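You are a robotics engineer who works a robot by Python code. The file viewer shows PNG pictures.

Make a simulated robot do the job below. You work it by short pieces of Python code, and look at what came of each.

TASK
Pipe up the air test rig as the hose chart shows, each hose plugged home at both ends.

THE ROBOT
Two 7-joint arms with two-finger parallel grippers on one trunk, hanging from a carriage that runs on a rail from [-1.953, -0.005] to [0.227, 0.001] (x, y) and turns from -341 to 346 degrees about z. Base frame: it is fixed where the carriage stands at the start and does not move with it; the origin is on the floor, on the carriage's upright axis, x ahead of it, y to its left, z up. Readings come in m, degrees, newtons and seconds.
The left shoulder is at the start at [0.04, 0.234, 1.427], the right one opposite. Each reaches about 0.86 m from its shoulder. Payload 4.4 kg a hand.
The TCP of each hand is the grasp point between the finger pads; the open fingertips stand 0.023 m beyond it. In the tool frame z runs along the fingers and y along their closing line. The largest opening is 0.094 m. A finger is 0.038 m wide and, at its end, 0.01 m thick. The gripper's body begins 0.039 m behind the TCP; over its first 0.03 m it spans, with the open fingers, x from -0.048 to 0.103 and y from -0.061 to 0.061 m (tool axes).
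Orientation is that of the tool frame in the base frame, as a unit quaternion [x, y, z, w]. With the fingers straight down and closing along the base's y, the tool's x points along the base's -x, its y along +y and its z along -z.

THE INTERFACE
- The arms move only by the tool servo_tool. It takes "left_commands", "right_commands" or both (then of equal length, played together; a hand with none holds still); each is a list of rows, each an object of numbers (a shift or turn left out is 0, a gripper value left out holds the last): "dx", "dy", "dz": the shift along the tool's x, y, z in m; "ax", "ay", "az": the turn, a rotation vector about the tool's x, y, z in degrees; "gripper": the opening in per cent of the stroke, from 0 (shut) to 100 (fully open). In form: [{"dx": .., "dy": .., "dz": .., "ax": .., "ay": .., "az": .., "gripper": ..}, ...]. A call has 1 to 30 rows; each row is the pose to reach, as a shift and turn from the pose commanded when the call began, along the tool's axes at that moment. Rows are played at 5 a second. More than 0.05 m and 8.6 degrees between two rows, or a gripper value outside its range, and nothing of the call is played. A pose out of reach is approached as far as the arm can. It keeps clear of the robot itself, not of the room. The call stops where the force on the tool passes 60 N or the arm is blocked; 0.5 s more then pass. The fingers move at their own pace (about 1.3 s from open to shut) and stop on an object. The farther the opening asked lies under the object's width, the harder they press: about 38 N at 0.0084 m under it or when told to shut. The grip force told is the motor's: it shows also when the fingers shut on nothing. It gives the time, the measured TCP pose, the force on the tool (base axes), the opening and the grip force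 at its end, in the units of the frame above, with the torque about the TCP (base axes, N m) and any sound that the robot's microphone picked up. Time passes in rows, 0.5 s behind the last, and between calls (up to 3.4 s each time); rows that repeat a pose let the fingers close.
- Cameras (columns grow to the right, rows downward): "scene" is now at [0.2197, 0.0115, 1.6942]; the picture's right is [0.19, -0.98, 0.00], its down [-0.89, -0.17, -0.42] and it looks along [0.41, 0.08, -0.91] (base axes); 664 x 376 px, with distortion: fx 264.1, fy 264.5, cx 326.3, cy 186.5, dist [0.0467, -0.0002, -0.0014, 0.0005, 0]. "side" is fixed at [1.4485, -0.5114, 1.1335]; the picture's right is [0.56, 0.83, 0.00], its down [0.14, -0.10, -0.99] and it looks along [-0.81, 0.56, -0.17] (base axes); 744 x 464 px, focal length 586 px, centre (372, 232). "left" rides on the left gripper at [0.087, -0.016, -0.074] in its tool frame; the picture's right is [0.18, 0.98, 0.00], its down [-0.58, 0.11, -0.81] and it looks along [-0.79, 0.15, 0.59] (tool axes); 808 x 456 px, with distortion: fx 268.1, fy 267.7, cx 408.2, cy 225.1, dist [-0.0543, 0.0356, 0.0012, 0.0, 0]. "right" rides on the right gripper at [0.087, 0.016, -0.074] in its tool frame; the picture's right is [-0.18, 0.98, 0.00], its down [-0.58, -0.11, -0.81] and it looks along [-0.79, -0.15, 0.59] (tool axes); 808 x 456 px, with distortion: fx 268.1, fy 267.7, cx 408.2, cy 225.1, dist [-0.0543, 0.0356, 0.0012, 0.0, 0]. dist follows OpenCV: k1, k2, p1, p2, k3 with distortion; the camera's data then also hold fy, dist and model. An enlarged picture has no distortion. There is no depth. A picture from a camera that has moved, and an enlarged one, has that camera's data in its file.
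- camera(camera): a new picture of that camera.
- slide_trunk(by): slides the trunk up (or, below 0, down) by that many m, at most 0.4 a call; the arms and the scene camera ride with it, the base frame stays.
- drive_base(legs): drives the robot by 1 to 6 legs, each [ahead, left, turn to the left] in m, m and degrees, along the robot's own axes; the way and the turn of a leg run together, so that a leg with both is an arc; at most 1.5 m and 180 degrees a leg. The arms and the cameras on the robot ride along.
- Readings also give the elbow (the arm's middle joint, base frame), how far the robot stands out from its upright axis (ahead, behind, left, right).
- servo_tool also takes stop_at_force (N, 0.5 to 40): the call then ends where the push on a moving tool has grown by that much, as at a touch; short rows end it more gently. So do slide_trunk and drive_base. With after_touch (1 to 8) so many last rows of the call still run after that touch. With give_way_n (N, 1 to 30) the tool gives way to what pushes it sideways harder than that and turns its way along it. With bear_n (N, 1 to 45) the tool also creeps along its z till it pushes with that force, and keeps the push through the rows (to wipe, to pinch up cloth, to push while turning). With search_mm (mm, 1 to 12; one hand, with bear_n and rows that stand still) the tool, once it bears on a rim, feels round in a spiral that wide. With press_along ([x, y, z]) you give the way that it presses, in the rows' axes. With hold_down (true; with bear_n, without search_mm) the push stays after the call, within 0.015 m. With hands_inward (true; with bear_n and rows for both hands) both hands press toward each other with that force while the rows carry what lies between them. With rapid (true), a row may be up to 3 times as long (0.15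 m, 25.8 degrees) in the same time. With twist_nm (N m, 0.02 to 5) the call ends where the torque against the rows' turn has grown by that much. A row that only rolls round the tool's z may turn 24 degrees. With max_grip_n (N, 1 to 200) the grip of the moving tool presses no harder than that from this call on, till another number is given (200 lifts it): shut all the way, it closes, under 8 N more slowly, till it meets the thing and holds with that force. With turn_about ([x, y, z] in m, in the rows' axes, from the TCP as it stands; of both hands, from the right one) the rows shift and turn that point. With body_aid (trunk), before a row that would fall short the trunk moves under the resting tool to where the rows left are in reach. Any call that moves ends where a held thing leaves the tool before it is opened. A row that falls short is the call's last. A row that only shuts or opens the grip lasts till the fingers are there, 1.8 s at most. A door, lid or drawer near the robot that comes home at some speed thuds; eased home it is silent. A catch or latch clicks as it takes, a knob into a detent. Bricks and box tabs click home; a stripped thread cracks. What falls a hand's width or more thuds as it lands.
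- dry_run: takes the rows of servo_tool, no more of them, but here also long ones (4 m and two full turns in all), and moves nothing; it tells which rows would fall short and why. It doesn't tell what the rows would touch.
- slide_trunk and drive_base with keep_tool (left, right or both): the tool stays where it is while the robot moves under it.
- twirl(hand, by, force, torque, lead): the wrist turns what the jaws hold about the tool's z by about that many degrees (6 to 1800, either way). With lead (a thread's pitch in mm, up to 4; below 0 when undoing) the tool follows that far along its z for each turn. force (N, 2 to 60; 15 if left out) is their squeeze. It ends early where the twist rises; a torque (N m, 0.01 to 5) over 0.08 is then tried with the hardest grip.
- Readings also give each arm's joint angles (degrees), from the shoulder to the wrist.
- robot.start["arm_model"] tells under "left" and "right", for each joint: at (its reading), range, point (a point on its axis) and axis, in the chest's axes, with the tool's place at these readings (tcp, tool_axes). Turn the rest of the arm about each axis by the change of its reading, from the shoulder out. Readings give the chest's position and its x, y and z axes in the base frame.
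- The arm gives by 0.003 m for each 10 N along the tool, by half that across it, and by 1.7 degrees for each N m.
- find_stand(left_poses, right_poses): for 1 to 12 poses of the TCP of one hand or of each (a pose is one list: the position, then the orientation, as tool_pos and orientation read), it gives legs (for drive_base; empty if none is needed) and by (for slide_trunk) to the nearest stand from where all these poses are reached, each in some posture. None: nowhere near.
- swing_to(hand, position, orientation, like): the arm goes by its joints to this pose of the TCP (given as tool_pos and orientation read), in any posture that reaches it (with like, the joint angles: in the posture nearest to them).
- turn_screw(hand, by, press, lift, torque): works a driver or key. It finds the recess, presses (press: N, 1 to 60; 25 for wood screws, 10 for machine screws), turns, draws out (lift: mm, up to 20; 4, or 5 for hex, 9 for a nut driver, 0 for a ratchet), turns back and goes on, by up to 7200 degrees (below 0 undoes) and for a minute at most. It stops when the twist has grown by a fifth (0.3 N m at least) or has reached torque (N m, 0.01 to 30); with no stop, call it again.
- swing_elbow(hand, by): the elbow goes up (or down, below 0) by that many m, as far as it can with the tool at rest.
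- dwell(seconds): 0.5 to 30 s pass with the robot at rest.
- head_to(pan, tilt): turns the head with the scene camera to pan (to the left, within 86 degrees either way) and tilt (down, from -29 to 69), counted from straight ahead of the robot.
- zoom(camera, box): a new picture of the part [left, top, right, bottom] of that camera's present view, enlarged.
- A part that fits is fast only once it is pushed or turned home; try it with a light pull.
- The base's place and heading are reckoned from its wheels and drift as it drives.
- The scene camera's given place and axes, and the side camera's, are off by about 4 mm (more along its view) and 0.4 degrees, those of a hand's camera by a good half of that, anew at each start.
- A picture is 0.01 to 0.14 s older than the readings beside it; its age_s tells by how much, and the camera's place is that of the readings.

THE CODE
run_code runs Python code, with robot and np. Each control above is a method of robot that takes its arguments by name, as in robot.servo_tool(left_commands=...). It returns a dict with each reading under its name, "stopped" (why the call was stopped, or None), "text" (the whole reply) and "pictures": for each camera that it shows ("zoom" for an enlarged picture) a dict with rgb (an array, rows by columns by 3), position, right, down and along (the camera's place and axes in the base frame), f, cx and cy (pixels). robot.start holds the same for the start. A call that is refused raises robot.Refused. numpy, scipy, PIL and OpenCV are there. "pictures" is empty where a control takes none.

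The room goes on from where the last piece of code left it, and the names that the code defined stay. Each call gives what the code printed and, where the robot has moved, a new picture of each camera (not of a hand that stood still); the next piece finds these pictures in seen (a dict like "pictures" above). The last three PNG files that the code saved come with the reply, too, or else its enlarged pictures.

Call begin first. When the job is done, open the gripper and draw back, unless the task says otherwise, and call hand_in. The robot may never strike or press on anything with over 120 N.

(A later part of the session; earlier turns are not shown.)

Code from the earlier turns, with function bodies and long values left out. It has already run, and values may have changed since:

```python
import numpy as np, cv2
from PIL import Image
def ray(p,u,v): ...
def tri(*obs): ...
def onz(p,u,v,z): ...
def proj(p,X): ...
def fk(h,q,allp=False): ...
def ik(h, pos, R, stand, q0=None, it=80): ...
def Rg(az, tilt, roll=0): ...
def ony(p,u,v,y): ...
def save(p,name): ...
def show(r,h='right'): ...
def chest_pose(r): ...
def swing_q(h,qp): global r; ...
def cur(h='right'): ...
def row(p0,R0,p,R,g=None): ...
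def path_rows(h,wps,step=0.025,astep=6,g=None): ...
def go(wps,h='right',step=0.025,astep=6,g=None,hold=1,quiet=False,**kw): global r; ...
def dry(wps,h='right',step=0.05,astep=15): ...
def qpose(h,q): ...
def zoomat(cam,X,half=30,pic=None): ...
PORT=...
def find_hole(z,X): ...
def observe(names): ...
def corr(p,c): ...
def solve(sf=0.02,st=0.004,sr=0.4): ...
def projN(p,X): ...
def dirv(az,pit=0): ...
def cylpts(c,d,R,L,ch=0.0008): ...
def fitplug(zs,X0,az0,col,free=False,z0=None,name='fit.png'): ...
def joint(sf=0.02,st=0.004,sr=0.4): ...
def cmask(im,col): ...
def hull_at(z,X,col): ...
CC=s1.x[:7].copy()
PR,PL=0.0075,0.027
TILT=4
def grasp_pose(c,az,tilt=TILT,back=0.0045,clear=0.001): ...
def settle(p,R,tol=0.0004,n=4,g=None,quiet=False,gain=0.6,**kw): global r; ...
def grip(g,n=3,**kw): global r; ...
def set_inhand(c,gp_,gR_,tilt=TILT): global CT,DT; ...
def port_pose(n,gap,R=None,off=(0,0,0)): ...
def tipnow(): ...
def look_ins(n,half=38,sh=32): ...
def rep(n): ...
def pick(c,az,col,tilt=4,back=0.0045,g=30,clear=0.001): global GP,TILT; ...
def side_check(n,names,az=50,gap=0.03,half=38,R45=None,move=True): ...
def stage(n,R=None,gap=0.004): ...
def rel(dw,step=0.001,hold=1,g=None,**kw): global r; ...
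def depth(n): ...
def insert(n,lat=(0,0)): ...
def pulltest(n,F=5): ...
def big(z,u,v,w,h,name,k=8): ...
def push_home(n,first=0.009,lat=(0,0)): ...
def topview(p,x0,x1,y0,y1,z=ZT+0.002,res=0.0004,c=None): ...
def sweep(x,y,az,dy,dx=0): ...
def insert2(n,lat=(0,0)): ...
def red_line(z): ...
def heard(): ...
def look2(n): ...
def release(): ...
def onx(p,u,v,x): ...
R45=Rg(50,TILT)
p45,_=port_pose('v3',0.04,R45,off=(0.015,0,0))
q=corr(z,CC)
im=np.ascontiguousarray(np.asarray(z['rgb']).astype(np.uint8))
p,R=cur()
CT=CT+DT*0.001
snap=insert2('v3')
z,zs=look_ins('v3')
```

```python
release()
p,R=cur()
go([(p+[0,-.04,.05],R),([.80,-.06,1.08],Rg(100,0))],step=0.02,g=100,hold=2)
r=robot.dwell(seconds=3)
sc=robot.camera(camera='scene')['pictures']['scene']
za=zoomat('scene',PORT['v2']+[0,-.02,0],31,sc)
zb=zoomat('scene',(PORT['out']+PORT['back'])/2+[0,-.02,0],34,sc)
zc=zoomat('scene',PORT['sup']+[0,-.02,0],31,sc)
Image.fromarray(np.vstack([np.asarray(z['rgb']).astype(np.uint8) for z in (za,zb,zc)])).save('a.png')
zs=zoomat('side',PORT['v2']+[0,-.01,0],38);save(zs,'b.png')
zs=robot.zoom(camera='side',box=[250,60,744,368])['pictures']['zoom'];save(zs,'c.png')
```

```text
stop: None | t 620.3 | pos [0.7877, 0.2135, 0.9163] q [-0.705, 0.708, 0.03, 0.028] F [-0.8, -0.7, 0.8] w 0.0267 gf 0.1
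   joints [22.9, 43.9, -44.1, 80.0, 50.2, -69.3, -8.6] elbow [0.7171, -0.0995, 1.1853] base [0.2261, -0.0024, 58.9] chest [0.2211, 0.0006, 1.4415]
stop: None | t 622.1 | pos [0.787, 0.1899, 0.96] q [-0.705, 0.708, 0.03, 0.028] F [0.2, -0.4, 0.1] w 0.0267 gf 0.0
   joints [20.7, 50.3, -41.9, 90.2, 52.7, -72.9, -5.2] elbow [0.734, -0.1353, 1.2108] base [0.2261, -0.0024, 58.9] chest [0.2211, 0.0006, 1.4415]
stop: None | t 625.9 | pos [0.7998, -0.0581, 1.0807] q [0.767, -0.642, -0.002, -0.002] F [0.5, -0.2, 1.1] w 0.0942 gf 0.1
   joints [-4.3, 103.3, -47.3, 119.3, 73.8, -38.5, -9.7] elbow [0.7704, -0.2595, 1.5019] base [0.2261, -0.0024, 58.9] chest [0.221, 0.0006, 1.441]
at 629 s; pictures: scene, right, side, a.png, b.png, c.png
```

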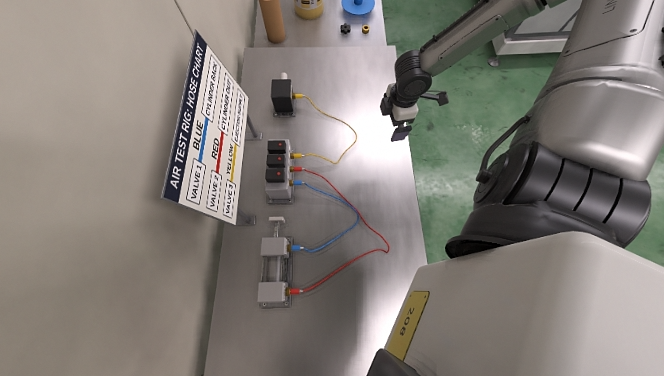

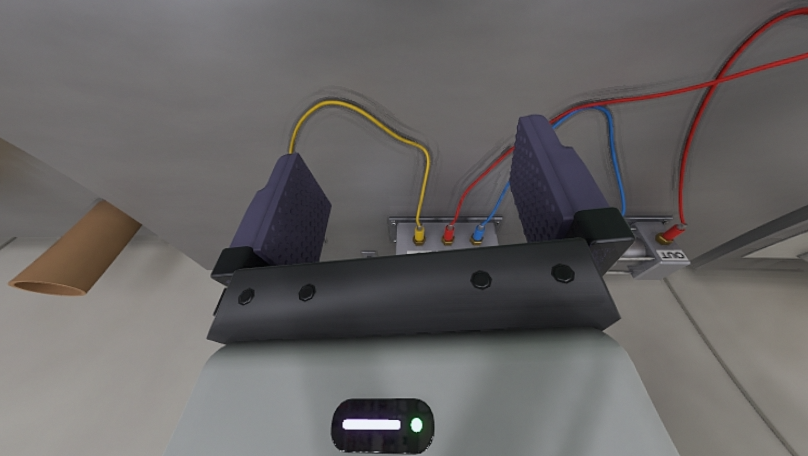

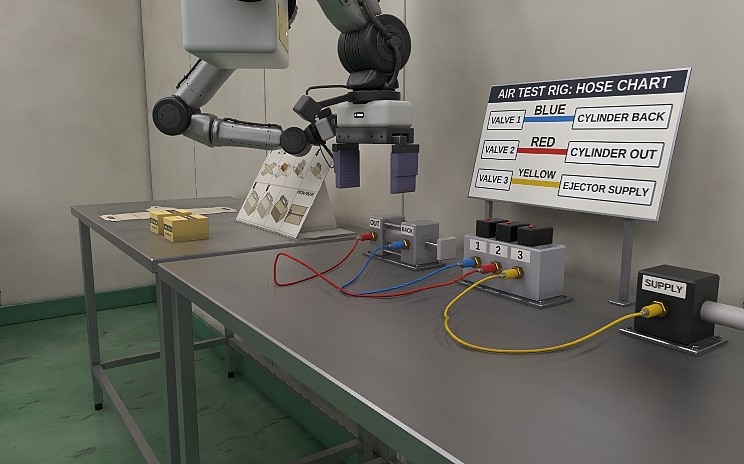

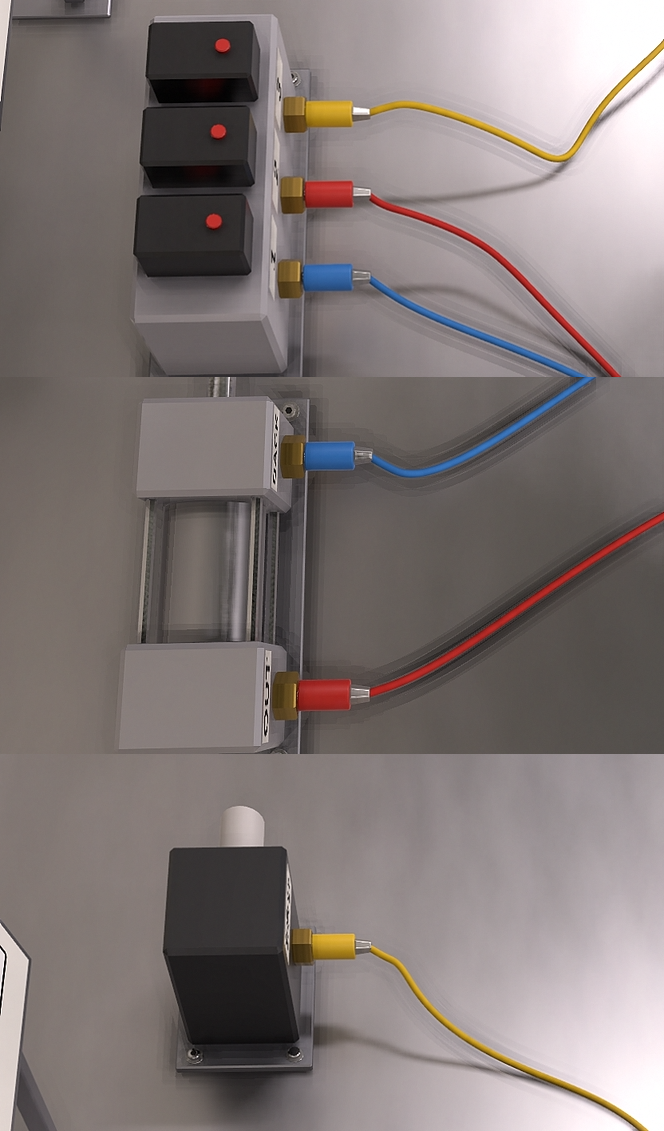

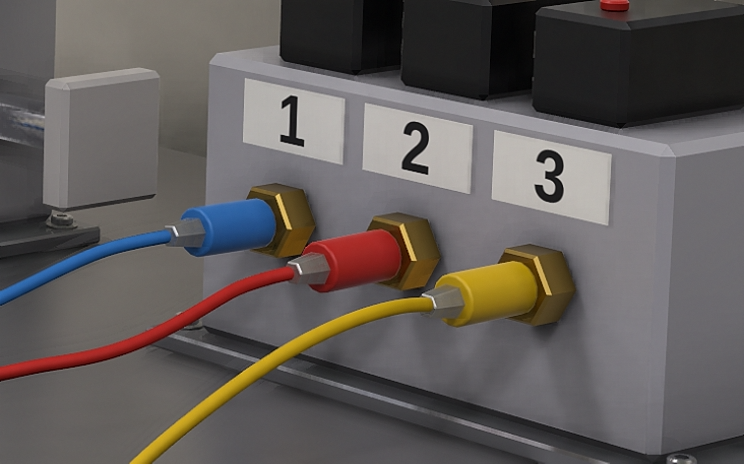

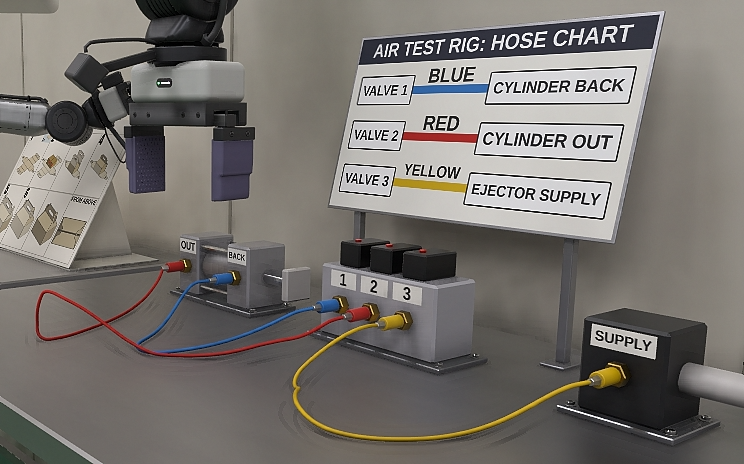

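Request:
hand_in()

```text
Handed in.
```

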